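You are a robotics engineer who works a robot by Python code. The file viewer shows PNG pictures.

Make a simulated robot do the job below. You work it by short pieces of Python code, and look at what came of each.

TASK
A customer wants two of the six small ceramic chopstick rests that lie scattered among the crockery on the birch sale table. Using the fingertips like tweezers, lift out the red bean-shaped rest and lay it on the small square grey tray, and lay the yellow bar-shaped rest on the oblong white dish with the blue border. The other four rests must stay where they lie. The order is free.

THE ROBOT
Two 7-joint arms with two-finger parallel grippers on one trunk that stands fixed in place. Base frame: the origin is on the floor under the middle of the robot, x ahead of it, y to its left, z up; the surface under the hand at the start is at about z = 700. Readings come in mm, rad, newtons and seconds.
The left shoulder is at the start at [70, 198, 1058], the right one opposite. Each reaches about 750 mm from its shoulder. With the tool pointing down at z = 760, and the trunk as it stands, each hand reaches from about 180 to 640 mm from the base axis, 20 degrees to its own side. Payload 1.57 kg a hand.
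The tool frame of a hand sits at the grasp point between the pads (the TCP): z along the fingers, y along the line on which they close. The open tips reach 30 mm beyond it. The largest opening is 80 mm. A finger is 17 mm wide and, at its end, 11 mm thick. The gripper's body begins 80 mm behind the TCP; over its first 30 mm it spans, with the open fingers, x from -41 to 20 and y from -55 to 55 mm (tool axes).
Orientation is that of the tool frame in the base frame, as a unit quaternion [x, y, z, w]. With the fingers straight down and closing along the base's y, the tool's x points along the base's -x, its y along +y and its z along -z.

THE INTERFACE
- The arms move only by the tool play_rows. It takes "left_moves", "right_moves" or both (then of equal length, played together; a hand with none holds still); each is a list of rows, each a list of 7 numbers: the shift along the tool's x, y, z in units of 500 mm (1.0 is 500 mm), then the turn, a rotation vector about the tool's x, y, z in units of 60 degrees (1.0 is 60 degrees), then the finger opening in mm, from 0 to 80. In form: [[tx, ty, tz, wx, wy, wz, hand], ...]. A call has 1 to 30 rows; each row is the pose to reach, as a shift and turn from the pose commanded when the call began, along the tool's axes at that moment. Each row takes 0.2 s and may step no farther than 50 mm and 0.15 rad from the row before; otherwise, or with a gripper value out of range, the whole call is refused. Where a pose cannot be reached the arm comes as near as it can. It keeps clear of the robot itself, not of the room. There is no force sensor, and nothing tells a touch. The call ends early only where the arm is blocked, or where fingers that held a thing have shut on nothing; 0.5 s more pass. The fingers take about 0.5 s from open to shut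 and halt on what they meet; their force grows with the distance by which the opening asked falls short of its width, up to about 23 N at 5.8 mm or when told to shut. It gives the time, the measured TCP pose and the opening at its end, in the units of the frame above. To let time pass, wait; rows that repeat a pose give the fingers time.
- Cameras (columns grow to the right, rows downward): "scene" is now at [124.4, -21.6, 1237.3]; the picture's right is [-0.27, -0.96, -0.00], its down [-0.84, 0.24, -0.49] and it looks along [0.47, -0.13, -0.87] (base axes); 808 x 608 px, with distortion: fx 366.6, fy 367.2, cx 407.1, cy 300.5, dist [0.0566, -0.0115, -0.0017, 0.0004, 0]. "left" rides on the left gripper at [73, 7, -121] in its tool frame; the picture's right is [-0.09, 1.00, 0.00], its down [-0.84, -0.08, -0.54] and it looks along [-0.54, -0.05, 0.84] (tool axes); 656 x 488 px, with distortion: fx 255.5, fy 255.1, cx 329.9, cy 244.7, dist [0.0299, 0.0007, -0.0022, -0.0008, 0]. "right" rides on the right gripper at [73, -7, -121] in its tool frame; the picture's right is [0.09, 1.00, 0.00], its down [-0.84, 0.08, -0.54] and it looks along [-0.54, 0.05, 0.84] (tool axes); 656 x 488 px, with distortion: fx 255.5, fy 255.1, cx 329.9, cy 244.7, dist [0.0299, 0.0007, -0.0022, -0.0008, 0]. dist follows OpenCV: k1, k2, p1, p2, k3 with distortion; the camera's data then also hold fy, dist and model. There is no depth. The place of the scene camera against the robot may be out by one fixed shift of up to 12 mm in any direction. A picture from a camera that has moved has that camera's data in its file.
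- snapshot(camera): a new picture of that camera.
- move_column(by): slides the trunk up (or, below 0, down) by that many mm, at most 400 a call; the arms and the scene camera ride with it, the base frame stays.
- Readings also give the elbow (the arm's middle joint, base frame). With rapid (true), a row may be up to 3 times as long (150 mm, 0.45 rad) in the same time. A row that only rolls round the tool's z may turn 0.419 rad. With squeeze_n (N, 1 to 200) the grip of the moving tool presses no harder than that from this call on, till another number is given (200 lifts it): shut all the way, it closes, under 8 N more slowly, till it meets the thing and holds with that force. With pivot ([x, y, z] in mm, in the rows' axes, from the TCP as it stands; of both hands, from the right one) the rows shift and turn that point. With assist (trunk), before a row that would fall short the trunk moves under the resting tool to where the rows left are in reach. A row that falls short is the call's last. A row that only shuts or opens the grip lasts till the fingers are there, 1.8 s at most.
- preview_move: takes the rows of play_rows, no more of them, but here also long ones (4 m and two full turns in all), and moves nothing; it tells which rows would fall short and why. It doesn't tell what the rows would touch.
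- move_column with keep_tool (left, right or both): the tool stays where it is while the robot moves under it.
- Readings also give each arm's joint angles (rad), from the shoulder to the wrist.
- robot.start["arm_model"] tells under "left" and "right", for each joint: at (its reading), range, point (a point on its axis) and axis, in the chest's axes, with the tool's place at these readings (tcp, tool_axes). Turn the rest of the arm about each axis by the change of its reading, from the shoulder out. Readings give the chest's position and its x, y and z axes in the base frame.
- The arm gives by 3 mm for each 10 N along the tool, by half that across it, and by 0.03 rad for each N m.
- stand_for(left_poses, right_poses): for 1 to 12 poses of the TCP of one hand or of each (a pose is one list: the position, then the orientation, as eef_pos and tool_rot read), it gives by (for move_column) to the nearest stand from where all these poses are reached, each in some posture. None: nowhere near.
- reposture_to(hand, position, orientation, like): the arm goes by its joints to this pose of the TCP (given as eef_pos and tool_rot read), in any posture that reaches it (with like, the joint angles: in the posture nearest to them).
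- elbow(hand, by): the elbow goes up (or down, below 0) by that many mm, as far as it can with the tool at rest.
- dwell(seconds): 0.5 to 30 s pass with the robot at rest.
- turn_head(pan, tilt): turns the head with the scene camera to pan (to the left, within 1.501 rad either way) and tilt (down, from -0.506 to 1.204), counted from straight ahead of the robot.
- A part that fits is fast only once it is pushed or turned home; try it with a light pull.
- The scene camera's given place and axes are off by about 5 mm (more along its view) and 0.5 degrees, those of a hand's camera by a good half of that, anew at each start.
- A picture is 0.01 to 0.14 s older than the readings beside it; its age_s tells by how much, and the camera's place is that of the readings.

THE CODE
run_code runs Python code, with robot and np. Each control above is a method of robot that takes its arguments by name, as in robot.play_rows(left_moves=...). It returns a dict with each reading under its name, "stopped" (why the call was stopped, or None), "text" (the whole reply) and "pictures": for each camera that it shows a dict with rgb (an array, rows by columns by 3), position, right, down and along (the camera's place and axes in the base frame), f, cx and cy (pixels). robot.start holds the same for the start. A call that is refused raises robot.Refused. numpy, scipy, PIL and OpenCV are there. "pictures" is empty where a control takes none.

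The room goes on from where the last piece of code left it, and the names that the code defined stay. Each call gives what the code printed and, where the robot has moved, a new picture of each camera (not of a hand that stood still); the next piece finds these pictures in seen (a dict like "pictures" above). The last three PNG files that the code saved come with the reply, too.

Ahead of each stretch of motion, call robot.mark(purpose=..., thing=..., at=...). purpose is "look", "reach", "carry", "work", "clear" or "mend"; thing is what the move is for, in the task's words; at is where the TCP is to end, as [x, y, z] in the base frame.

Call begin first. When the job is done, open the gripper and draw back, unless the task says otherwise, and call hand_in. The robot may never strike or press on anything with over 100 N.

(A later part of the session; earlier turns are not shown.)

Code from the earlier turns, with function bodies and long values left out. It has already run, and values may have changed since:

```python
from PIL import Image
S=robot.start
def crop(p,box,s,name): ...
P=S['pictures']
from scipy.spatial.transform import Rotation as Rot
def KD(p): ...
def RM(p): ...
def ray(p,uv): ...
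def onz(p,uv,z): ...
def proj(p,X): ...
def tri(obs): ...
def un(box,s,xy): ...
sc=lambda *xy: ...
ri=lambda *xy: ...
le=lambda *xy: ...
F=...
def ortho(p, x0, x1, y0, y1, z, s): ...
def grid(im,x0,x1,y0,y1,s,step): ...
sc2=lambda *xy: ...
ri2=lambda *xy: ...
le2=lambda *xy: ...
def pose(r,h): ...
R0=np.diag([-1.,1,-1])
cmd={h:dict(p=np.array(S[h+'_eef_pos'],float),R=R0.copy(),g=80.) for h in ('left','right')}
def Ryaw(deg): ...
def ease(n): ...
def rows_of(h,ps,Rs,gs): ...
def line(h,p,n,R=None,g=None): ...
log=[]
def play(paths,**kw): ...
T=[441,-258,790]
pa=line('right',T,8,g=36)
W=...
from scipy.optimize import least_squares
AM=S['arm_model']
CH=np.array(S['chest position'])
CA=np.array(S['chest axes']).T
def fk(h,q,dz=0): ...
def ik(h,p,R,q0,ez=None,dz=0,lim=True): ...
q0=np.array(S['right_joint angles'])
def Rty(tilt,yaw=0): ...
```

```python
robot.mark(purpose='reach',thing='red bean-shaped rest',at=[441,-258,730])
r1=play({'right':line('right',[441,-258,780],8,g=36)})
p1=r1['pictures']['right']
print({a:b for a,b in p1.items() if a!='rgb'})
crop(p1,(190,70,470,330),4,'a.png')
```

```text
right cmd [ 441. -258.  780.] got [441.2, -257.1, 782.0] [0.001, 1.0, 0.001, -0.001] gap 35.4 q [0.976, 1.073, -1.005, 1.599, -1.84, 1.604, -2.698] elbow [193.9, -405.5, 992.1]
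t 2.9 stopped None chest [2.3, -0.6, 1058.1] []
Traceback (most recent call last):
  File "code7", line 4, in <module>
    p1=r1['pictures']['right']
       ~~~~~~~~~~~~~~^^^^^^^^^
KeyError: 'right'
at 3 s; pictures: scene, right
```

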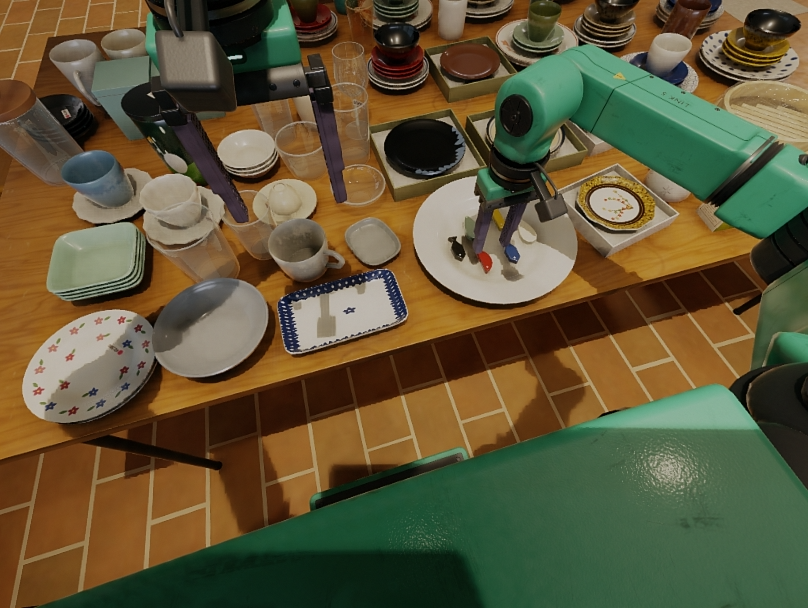

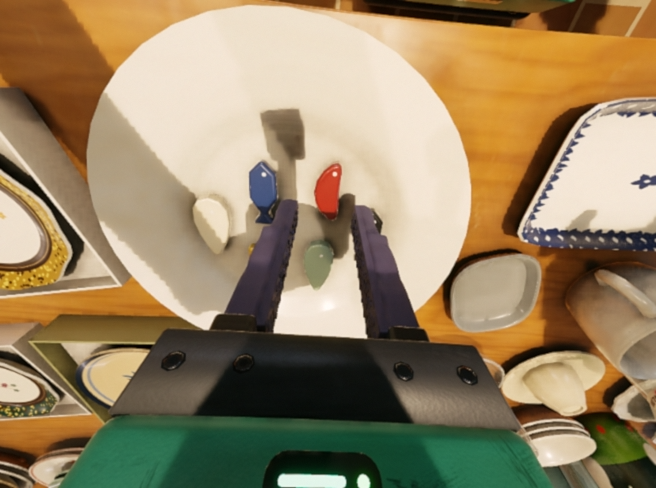

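```python
p1=seen['right']; s1=seen['scene']
sn=robot.snapshot(camera='left'); l1=sn['pictures']['left']
print(sn['text'])
print({a:b for a,b in p1.items() if a!='rgb'})
print({a:b for a,b in l1.items() if a!='rgb'})
crop(p1,(230,145,400,300),6,'a.png')
crop(l1,(90,120,250,260),7,'b.png')
crop(s1,(430,190,560,290),8,'c.png')
```

```text
taken
{'position': array([ 366.1, -264.3,  902.4]), 'right': array([-0.09,  1.  ,  0.  ]), 'down': array([0.84, 0.07, 0.54]), 'along': array([ 0.54,  0.05, -0.84]), 'f': 255.5, 'cx': 329.9, 'cy': 244.7, 'fy': 255.1, 'dist': array([ 0.03,  0.  , -0.  , -0.  ,  0.  ]), 'model': 'radial', 'age_s': 0.03}
{'position': array([ 317.2,   17. , 1123.3]), 'right': array([0.09, 1.  , 0.  ]), 'down': array([ 0.84, -0.08,  0.54]), 'along': array([ 0.54, -0.05, -0.84]), 'f': 255.5, 'cx': 329.9, 'cy': 244.7, 'fy': 255.1, 'dist': array([ 0.03,  0.  , -0.  , -0.  ,  0.  ]), 'model': 'radial', 'age_s': 0.031}
at 3 s; pictures: a.png, b.png, c.png
```

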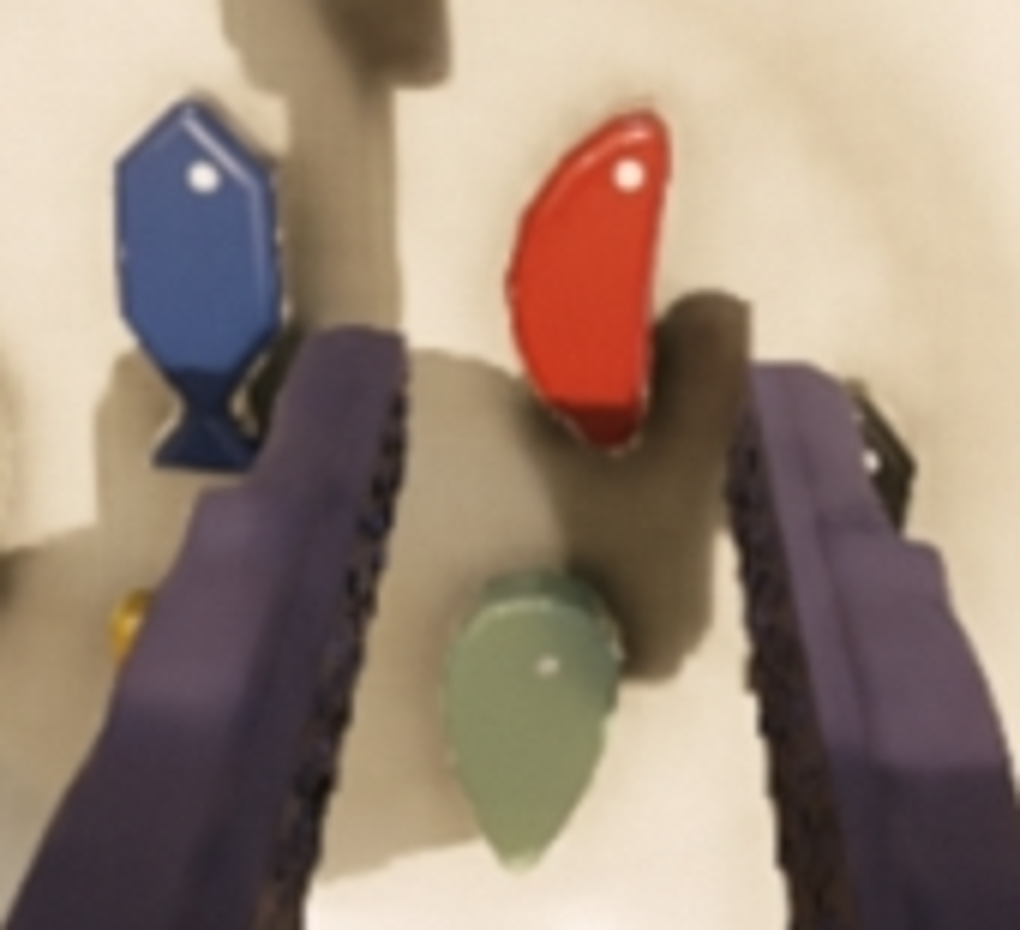

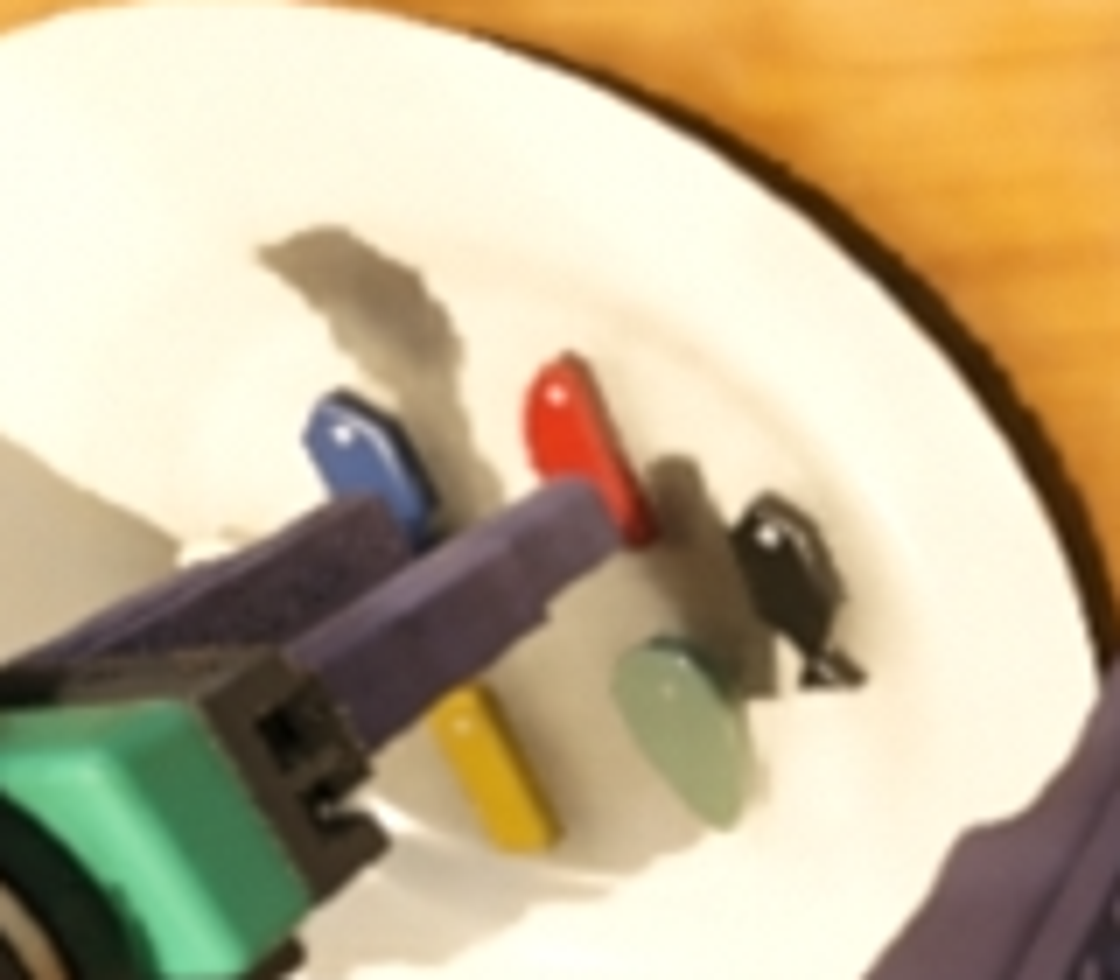

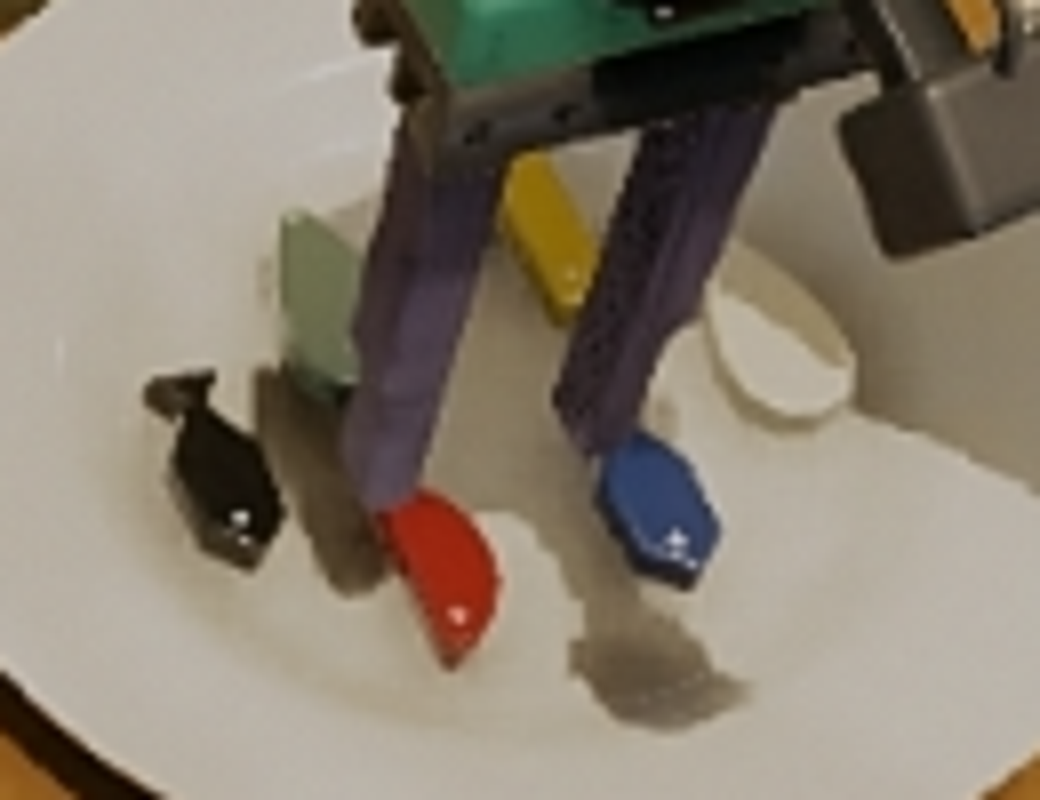

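```python
def tile(items,s,name,cols=3,half=20):
    ims=[]
    for p,(u,v) in items:
        im=Image.fromarray(np.asarray(p['rgb']).astype(np.uint8)).crop((u-half,v-half,u+half,v+half)).resize((2*half*s,2*half*s),Image.BICUBIC)
        ims.append(im)
    w=2*half*s; rws=(len(ims)+cols-1)//cols
    o=Image.new('RGB',(w*cols,w*rws))
    for i,im in enumerate(ims): o.paste(im,((i%cols)*w,(i//cols)*w))
    o.save(name)
IT=[(P['scene'],(240,212)),(P['scene'],(340,194)),(P['scene'],(538,167)),(P['scene'],(603,152)),(P['left'],(265,220)),(P['left'],(402,208)),(P['left'],(38,250)),(p1,(646,181)),(P['right'],(577,152))]
tile(IT,9,'a.png')
crop(p1,(436,85,656,345),4,'b.png')
```

```text
at 3 s; pictures: a.png, b.png
```

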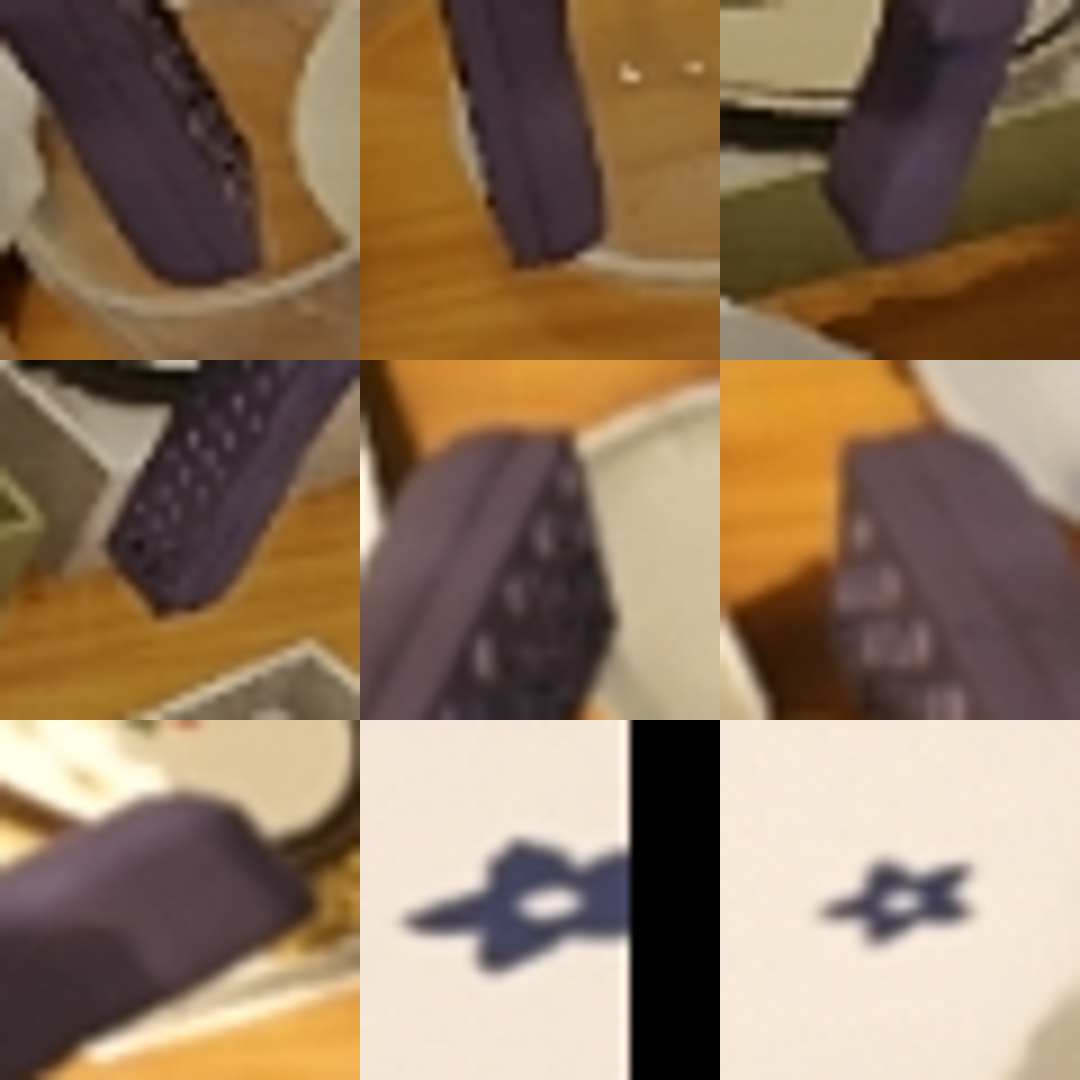

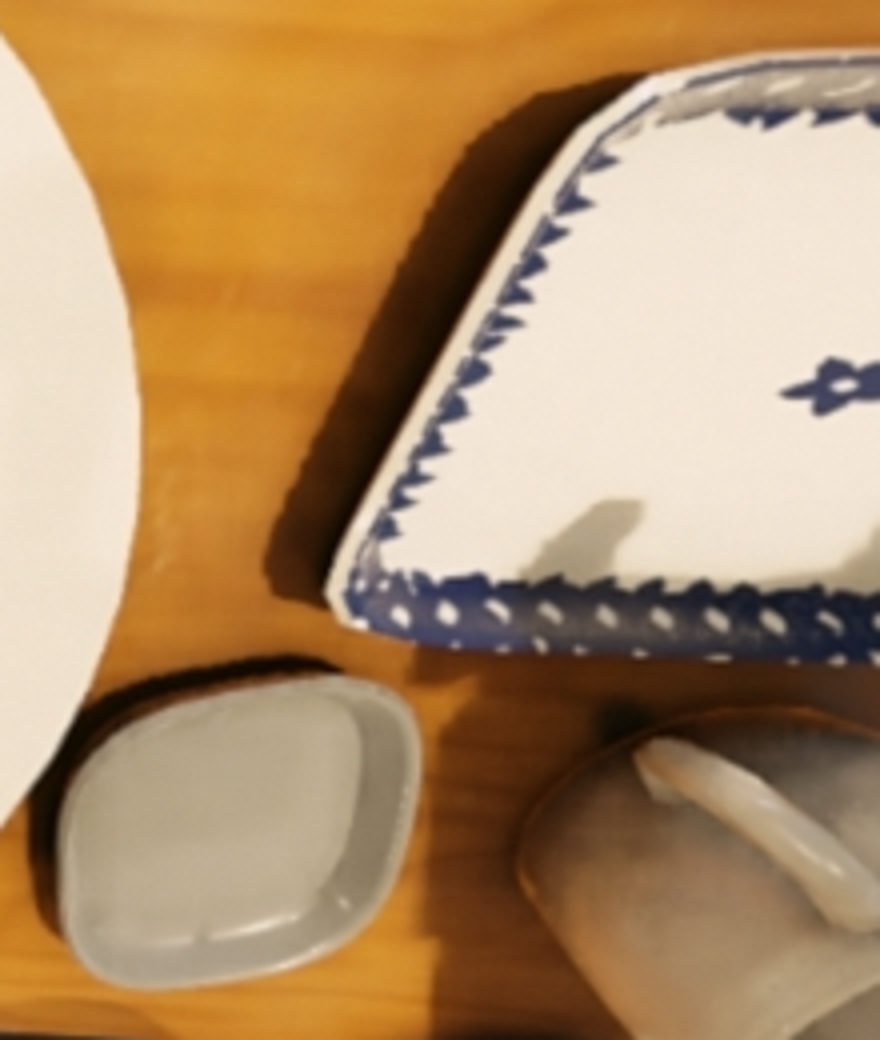

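```python
def tl(i,x,y,IT=IT,s=9,half=20,cols=3):
    w=2*half*s; u,v=IT[i][1]
    return un((u-half,v-half),s,(x-(i%cols)*w,y-(i//cols)*w))
r1c=lambda *xy:un((230,145),6,xy); l1c=lambda *xy:un((90,120),7,xy); r0f=lambda *xy:un((225,180),6,xy); r1d=lambda *xy:un((436,85),4,xy)
# nominal mounts
MR={h:pose(S,h)[1].T@RM(P[h]) for h in ('left','right')}
MT={'right':np.array([73,-7,-121.]),'left':np.array([73,7,-121.])}
def toolpose(p,r,h):
    t,R=pose(r,h); Rc=RM(p)@MR[h].T; tc=p['position']-Rc@MT[h]
    print(h,'read',t,'from cam',tc,Rot.from_matrix(R.T@Rc).as_rotvec()*1000)
    return (t+tc)/2,Rot.from_matrix([R,Rc]).mean().as_matrix()
V={'R0':('right',P['right'],toolpose(P['right'],S,'right')),'R1':('right',p1,toolpose(p1,r1,'right')),'L0':('left',P['left'],toolpose(P['left'],S,'left')),'S':('scene',P['scene'],None)}
toolpose(l1,r1,'left')
OB={k:{'S':a,'R0':b,'L0':c} for k,(a,b,c) in F.items()}
OB['reddot']['R1']=r1c(628,175);OB['bluedot']['R1']=r1c(203,178);OB['greendot']['R1']=r1c(547,664);OB['star']['R1']=tl(7,551,903);OB['star']['R0']=tl(8,901,901)
OB['shadow_dish']={'S':sc2(586,598),'R0':ri2(545,428),'L0':le2(423,470),'R1':r1d(643,500)}
OB['shadow_cam1']={'S':sc2(349,859),'L0':le2(691,203)}
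OB['shadow_cam2']={'S':sc2(457,849),'L0':le2(585,202)}
OB['shadow_floor']={'S':sc(333,590),'L0':l1c(696,457),'R1':r1c(749,301)}
OB['bluetail']={'S':sc(635,388),'R0':ri(369,376),'L0':le(376,404),'R1':r1c(152,463)}
OB['scratch']={'S':sc2(868,462),'R0':ri2(174,490),'L0':le2(132,579),'R1':r1d(159,565)}
OB['dd1']={'S':sc2(678,479),'R0':ri2(398,523),'L0':le2(312,579),'R1':r1d(448,612)}
# fingertip corners: (view, hand-pose view, gap, side, xsign, uv)
FT=[('R0','R0',79.9,-1,1,r0f(222,105)),('R0','R0',79.9,-1,-1,r0f(232,245)),('R0','R0',79.9,1,1,r0f(985,172)),('R0','R0',79.9,1,-1,r0f(955,297)),
('R1','R1',35.7,-1,1,r1c(404,333)),('R1','R1',35.7,1,1,r1c(750,363)),('R1','R1',35.7,1,-1,r1c(724,487)),
('S','R1',35.7,-1,1,sc(584,457)),('S','R1',35.7,-1,-1,sc(553,402)),('S','R1',35.7,1,1,sc(413,502)),
('L0','R1',35.7,-1,1,l1c(380,492)),('L0','R1',35.7,-1,-1,l1c(412,547)),
('S','L0',79.9,1,1,tl(0,264,268)),('S','L0',79.9,-1,1,tl(1,514,268)),('S','R0',79.9,1,1,tl(2,940,248)),('S','R0',79.9,-1,1,tl(3,159,618)),('S','R0',79.9,-1,-1,tl(3,106,550)),
('L0','L0',79.9,-1,1,tl(4,574,430)),('L0','L0',79.9,-1,-1,tl(4,616,622)),('L0','L0',79.9,1,1,tl(5,844,438)),('L0','L0',79.9,1,-1,tl(5,831,625))]
def ba(V,OB,FT,verbose=True):
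    hv=[k for k in V if V[k][0]!='scene']; names=list(OB)
    X0=[tri([(V[v][1],uv) for v,uv in OB[n].items()])[0] for n in names]
    def unpack(x):
        m={'right':x[0:6],'left':x[6:12],'scene':x[12:18]}; w=x[18:20]; tp={}; cams={}
        for i,k in enumerate(hv):
            d=x[20+6*i:26+6*i]; t,R=V[k][2]; tp[k]=(t+d[:3],R@Rot.from_rotvec(d[3:]/1000).as_matrix())
        for k,(h,p,_) in V.items():
            dR=Rot.from_rotvec(m[h][3:]/1000).as_matrix()
            if h=='scene': pos=p['position']+m[h][:3]; Rc=RM(p)@dR
            else: t,R=tp[k]; pos=t+R@(MT[h]+m[h][:3]); Rc=R@MR[h]@dR
            cams[k]={**p,'position':pos,'right':Rc[:,0],'down':Rc[:,1],'along':Rc[:,2]}
        return m,w,tp,cams,x[20+6*len(hv):].reshape(-1,3)
    def f(x):
        m,w,tp,cams,X=unpack(x); pts={k:([],[]) for k in V}
        for n,Xi in zip(names,X):
            for v,uv in OB[n].items(): pts[v][0].append(Xi); pts[v][1].append([*uv,.3 if ('dot' in n or n=='star') else .6])
        for v,k,g,sd,xs,uv in FT:
            t,R=tp[k]; pts[v][0].append(t+R@[xs*(8+w[0]),sd*(g/2+w[1]),30]); pts[v][1].append([*uv,.6])
        r=[]
        for v,(A,U) in pts.items():
            U=np.array(U); r.append(((proj(cams[v],A)-U[:,:2])/U[:,2:]).ravel())
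        r+= [m['right']/[2,2,2,4,4,4],m['left']/[2,2,2,4,4,4],m['scene']/[8,8,8,7,7,7],w/[1,.3]]
        r+= [x[20+6*i:26+6*i]/[.7,.7,.7,2,2,2] for i in range(len(hv))]
        return np.concatenate(r)
    s=least_squares(f,np.r_[np.zeros(20+6*len(hv)),np.ravel(X0)],loss='soft_l1')
    m,w,tp,cams,X=unpack(s.x); sd=np.sqrt(np.diag(np.linalg.inv(s.jac.T@s.jac)))[20+6*len(hv):].reshape(-1,3)
    if verbose:
        print('rms',np.sqrt(np.mean(s.fun**2)),'max',np.abs(s.fun).max(),m,w)
        for k in hv: print(k,tp[k][0])
        for n,Xi,e in zip(names,X,sd): print(n,Xi,e)
    return m,tp,cams,dict(zip(names,X))
m,tp,C,X=ba(V,OB,FT)
B=(400,570,-380,-190)
zt=X['reddot'][2]-.5
Image.fromarray(grid(ortho(C['R1'],*B,zt,6),*B,6,10)).save('a.png')
Image.fromarray(grid(ortho(C['R0'],*B,zt,6),*B,6,10)).save('b.png')
Image.fromarray(grid(ortho(C['L0'],*B,zt,6),*B,6,10)).save('c.png')
```

```text
right read [ 433.7 -331.6  931.3] from cam [ 434.66 -329.7   930.55] [-0. -0. -0.]
right read [ 441.2 -257.1  782. ] from cam [ 439.03 -256.98  781.38] [-1.12 -1.36 -1.22]
left read [ 391.7   10.8 1002.6] from cam [ 389.76    9.8  1001.15] [ 0. -0. -0.]
left read [ 392.2   11.1 1003. ] from cam [ 389.91    9.9  1002.13] [2.69 0.36 0.29]
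rms 0.5254546923813265 max 2.588851196420687 {'right': array([ 0.72,  3.6 ,  0.12, -2.81, -0.81,  2.83]), 'left': array([-0.63, -1.36, -0.38,  3.8 , -3.58, -1.23]), 'scene': array([-2.39, -3.13, -4.71, -3.86,  0.55,  8.76])} [-0.31  0.4 ]
R0 [ 434.4  -330.26  930.74]
R1 [ 440.24 -257.23  781.76]
L0 [ 390.37   10.16 1002.03]
reddot [ 424.7  -252.02  716.37] [0.76 0.63 1.15]
bluedot [ 429.59 -303.72  716.22] [0.79 0.72 1.26]
blackdot [ 460.98 -216.52  717.04] [0.84 0.68 1.25]
yeldot [ 504.44 -312.05  715.92] [0.99 0.82 1.44]
greendot [ 499.21 -257.07  716.08] [0.95 0.69 1.33]
star [416.34 -10.37 704.05] [1.04 0.81 1.67]
shadow_dish [442.44 -29.78 702.47] [1.1  0.98 1.75]
shadow_cam1 [382.04  46.28 704.39] [1.72 1.17 4.55]
shadow_cam2 [380.53  19.8  696.63] [1.69 1.08 4.59]
shadow_floor [ 444.06 -233.48  705.58] [1.01 0.75 1.73]
bluetail [ 471.12 -313.56  714.06] [1.08 0.9  1.72]
scratch [ 467.78 -118.57  697.04] [1.06 0.87 1.68]
dd1 [467.22 -63.37 711.87] [1.07 0.94 1.65]
at 3 s; pictures: a.png, b.png, c.png
```

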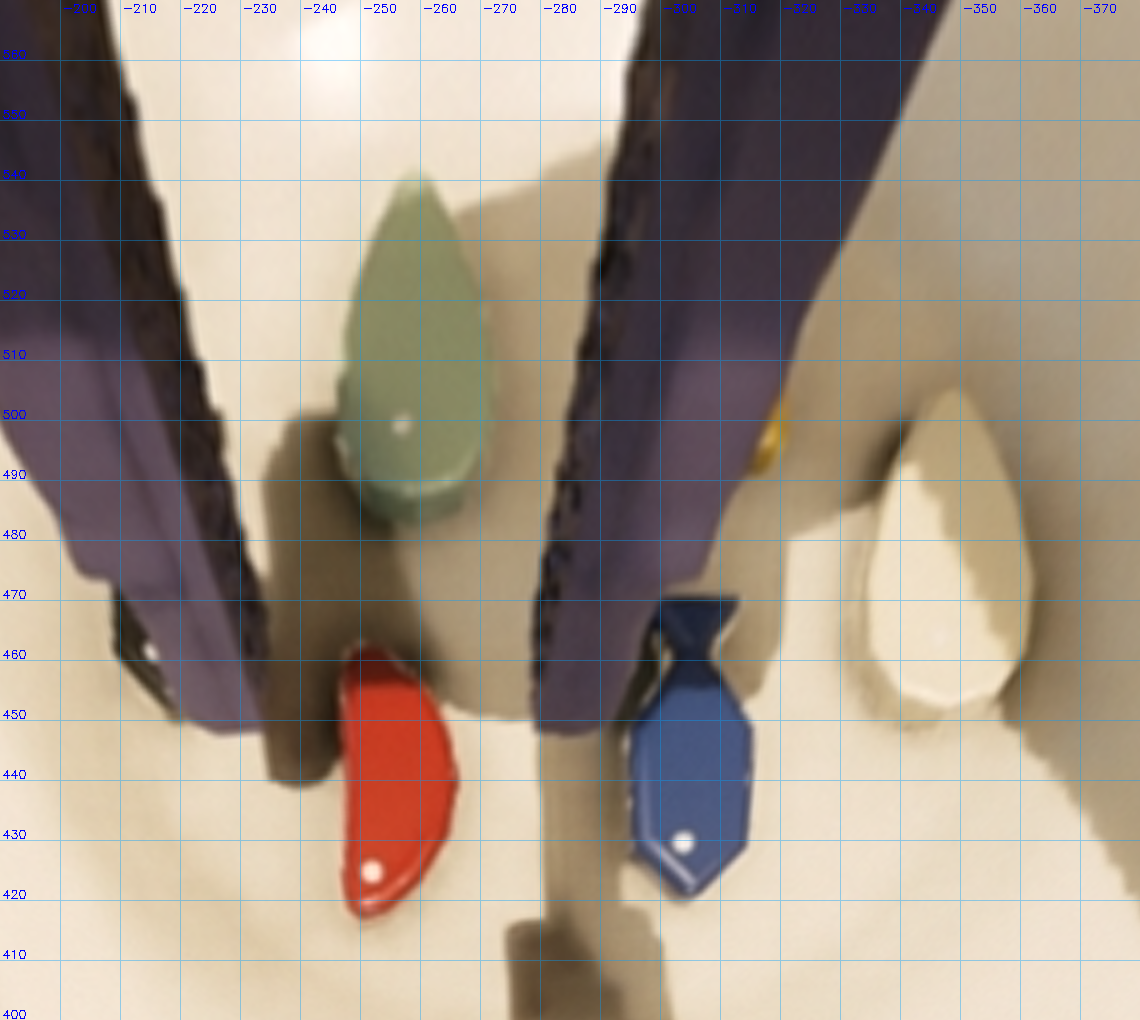

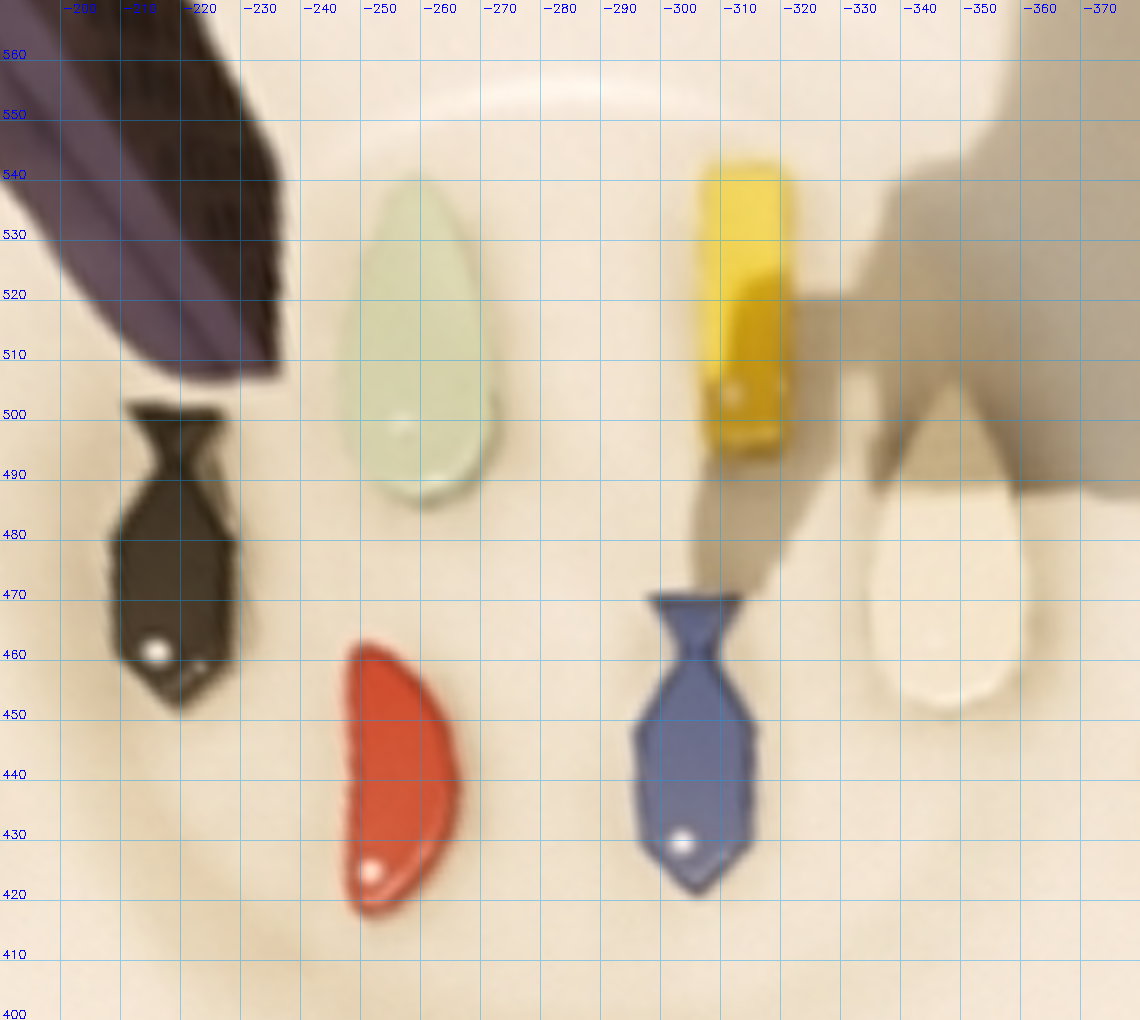

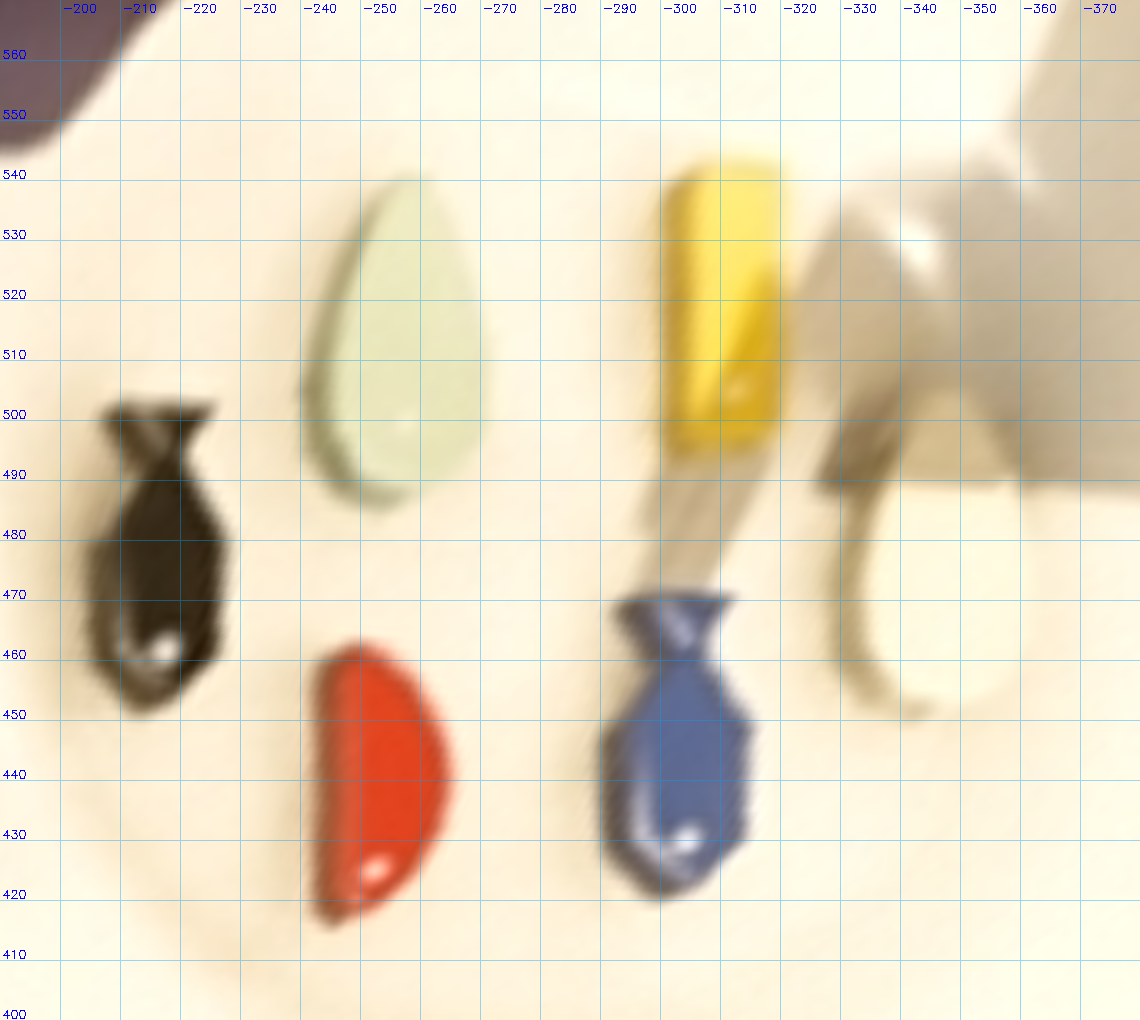

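```python
robot.mark(purpose='reach',thing='red bean-shaped rest',at=[440,-257,738])
r2=play({'right':line('right',[441,-258,737],5)})
p2=robot.snapshot(camera='right')['pictures']['right']; l2=robot.snapshot(camera='left')['pictures']['left']; s2=robot.snapshot(camera='scene')['pictures']['scene']
t2=toolpose(p2,r2,'right')
crop(p2,(250,150,400,290),7,'a.png')
crop(l2,(130,150,230,240),10,'b.png')
crop(s2,(440,215,530,290),12,'c.png')
```

```text
right cmd [ 441. -258.  737.] got [441.9, -256.2, 737.6] [0.001, 1.0, 0.0, -0.001] gap 35.4 q [0.908, 1.044, -1.044, 1.546, -1.883, 1.497, -2.712] elbow [196.0, -402.7, 979.3]
t 4.2 stopped None chest [2.3, -0.6, 1058.1] []
right read [ 441.9 -256.2  737.6] from cam [ 438.63 -256.    735.86] [-2.11  0.17 -2.66]
at 4 s; pictures: scene, right, a.png, b.png, c.png
```

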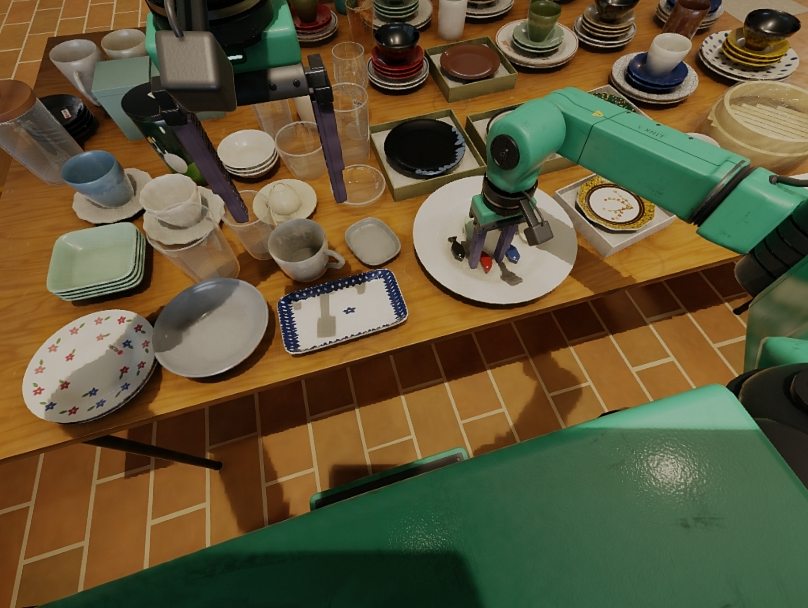

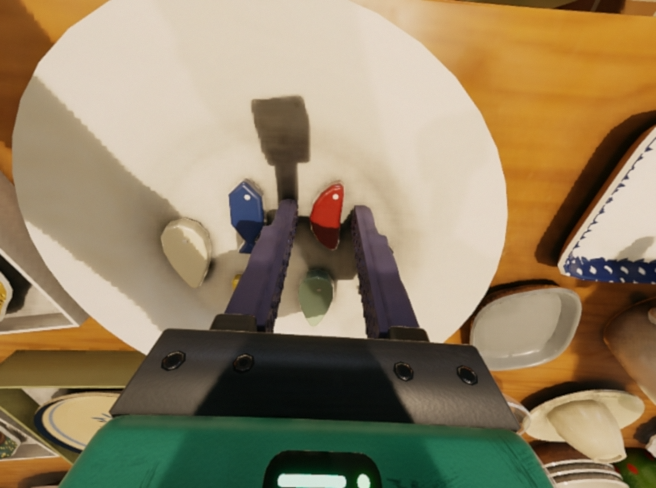

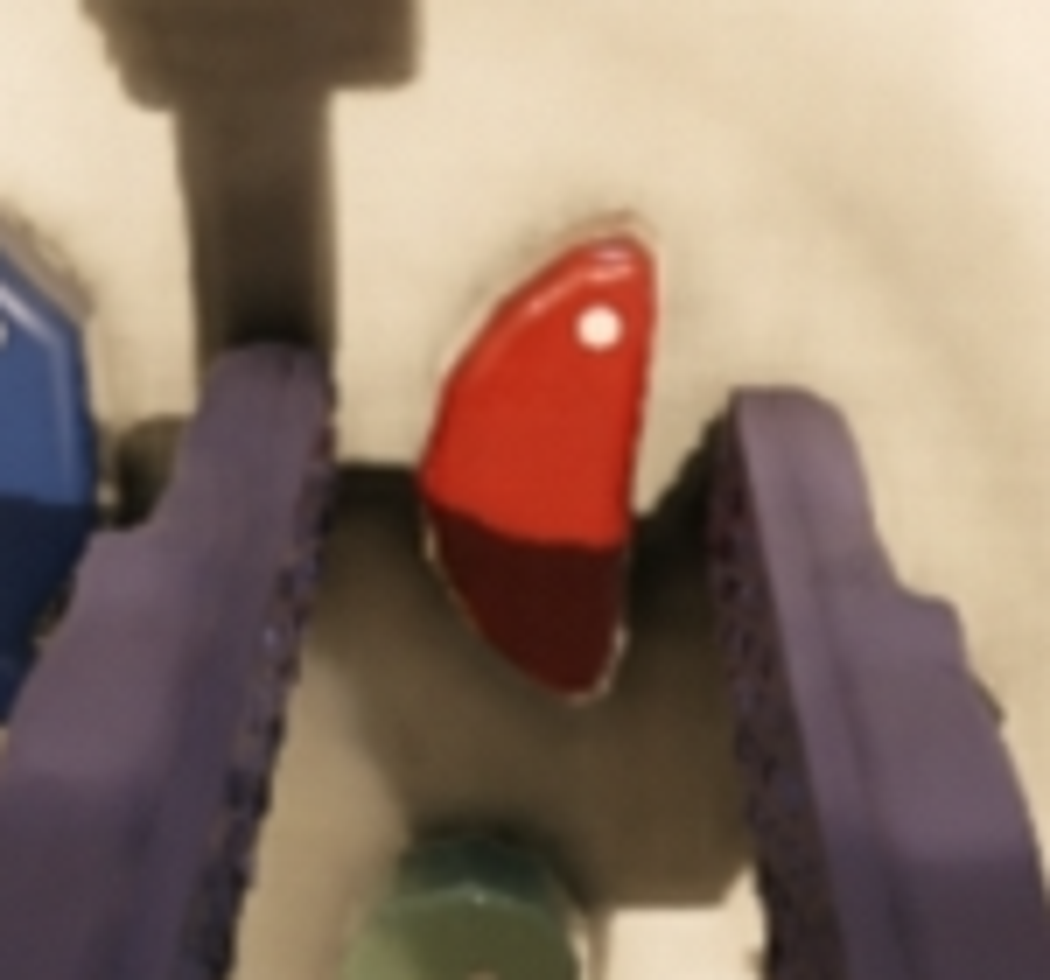

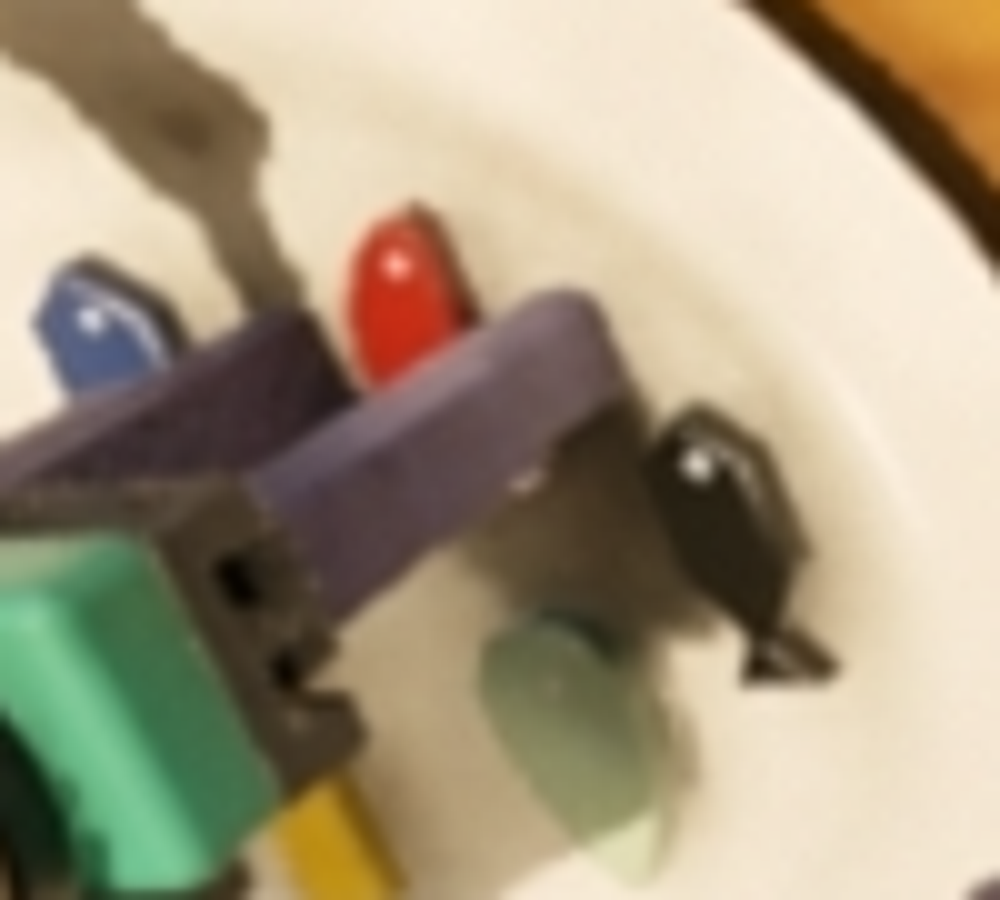

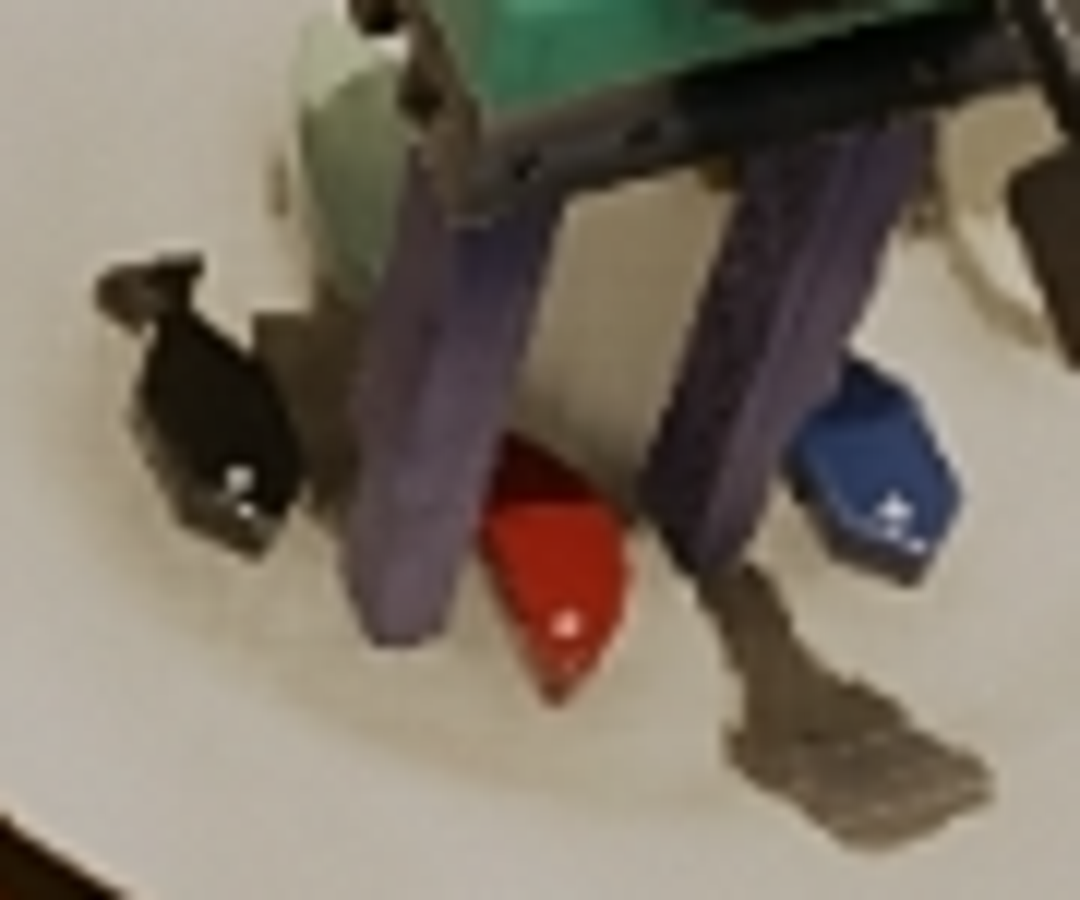

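```python
r2c=lambda *xy:un((250,150),7,xy); l2c=lambda *xy:un((130,150),10,xy); s2c=lambda *xy:un((440,215),12,xy)
def dot(p,uv,r=4):
    im=np.asarray(p['rgb']).astype(float).min(2); u,v=int(round(uv[0])),int(round(uv[1]))
    w=im[v-r:v+r+1,u-r:u+r+1]; w=np.clip(w-(w.max()+np.median(w))/2,0,None); yy,xx=np.mgrid[-r:r+1,-r:r+1]
    return np.array([u+(w*xx).sum()/w.sum(),v+(w*yy).sum()/w.sum()])
V['R2']=('right',p2,t2)
OB['reddot']['R2']=dot(p2,r2c(599,327)); OB['bluedot']['R2']=dot(p2,(247.5,197)); OB['greendot']['R2']=dot(p2,r2c(482,980),3)
print(OB['reddot']['R2'],OB['bluedot']['R2'],OB['greendot']['R2'])
FT+=[('L0','R2',35.7,-1,1,l2c(303,308)),('S','R2',35.7,-1,1,s2c(692,578)),('S','R2',35.7,-1,-1,s2c(638,497)),('S','R2',35.7,1,1,s2c(440,638))]
m,tp,C,X=ba(V,OB,FT)
B=(440,630,-150,30)
for n,k in zip('abc',('R1','L0','S')):
    Image.fromarray(grid(ortho(C[k],*B,712,5),*B,5,10)).save(n+'.png')
```

```text
[335.18 196.25] [246.77 196.75] [318.56 289.53]
rms 0.5363480955451694 max 2.588369753487001 {'right': array([ 0.6 ,  3.54, -0.08, -1.9 , -0.39,  3.06]), 'left': array([-0.61, -1.49, -0.53,  4.18, -2.84, -0.94]), 'scene': array([-2.6 , -3.38, -4.41, -4.38, -0.34,  8.77])} [-0.3   0.45]
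R0 [ 434.33 -330.15  930.63]
R1 [ 440.04 -256.97  781.59]
L0 [ 390.31   10.26 1002.03]
R2 [ 440.59 -256.63  736.99]
reddot [ 424.48 -251.73  716.05] [0.63 0.53 1.  ]
bluedot [ 429.42 -303.47  715.89] [0.67 0.63 1.11]
blackdot [ 460.81 -216.21  716.85] [0.72 0.6  1.11]
yeldot [ 504.33 -311.8   715.57] [0.87 0.74 1.3 ]
greendot [ 499.06 -256.79  715.9 ] [0.81 0.58 1.08]
star [416.09  -9.99 704.11] [0.94 0.75 1.48]
shadow_dish [442.21 -29.41 702.48] [1.   0.93 1.57]
shadow_cam1 [381.84  46.68 704.28] [1.68 1.12 4.51]
shadow_cam2 [380.33  20.19 696.52] [1.64 1.02 4.55]
shadow_floor [ 443.87 -233.16  705.37] [0.92 0.67 1.65]
bluetail [ 471.   -313.33  713.71] [0.98 0.82 1.6 ]
scratch [ 467.56 -118.2   696.95] [0.96 0.81 1.54]
dd1 [467.   -63.01 711.83] [0.98 0.88 1.5 ]
at 4 s; pictures: a.png, b.png, c.png
```

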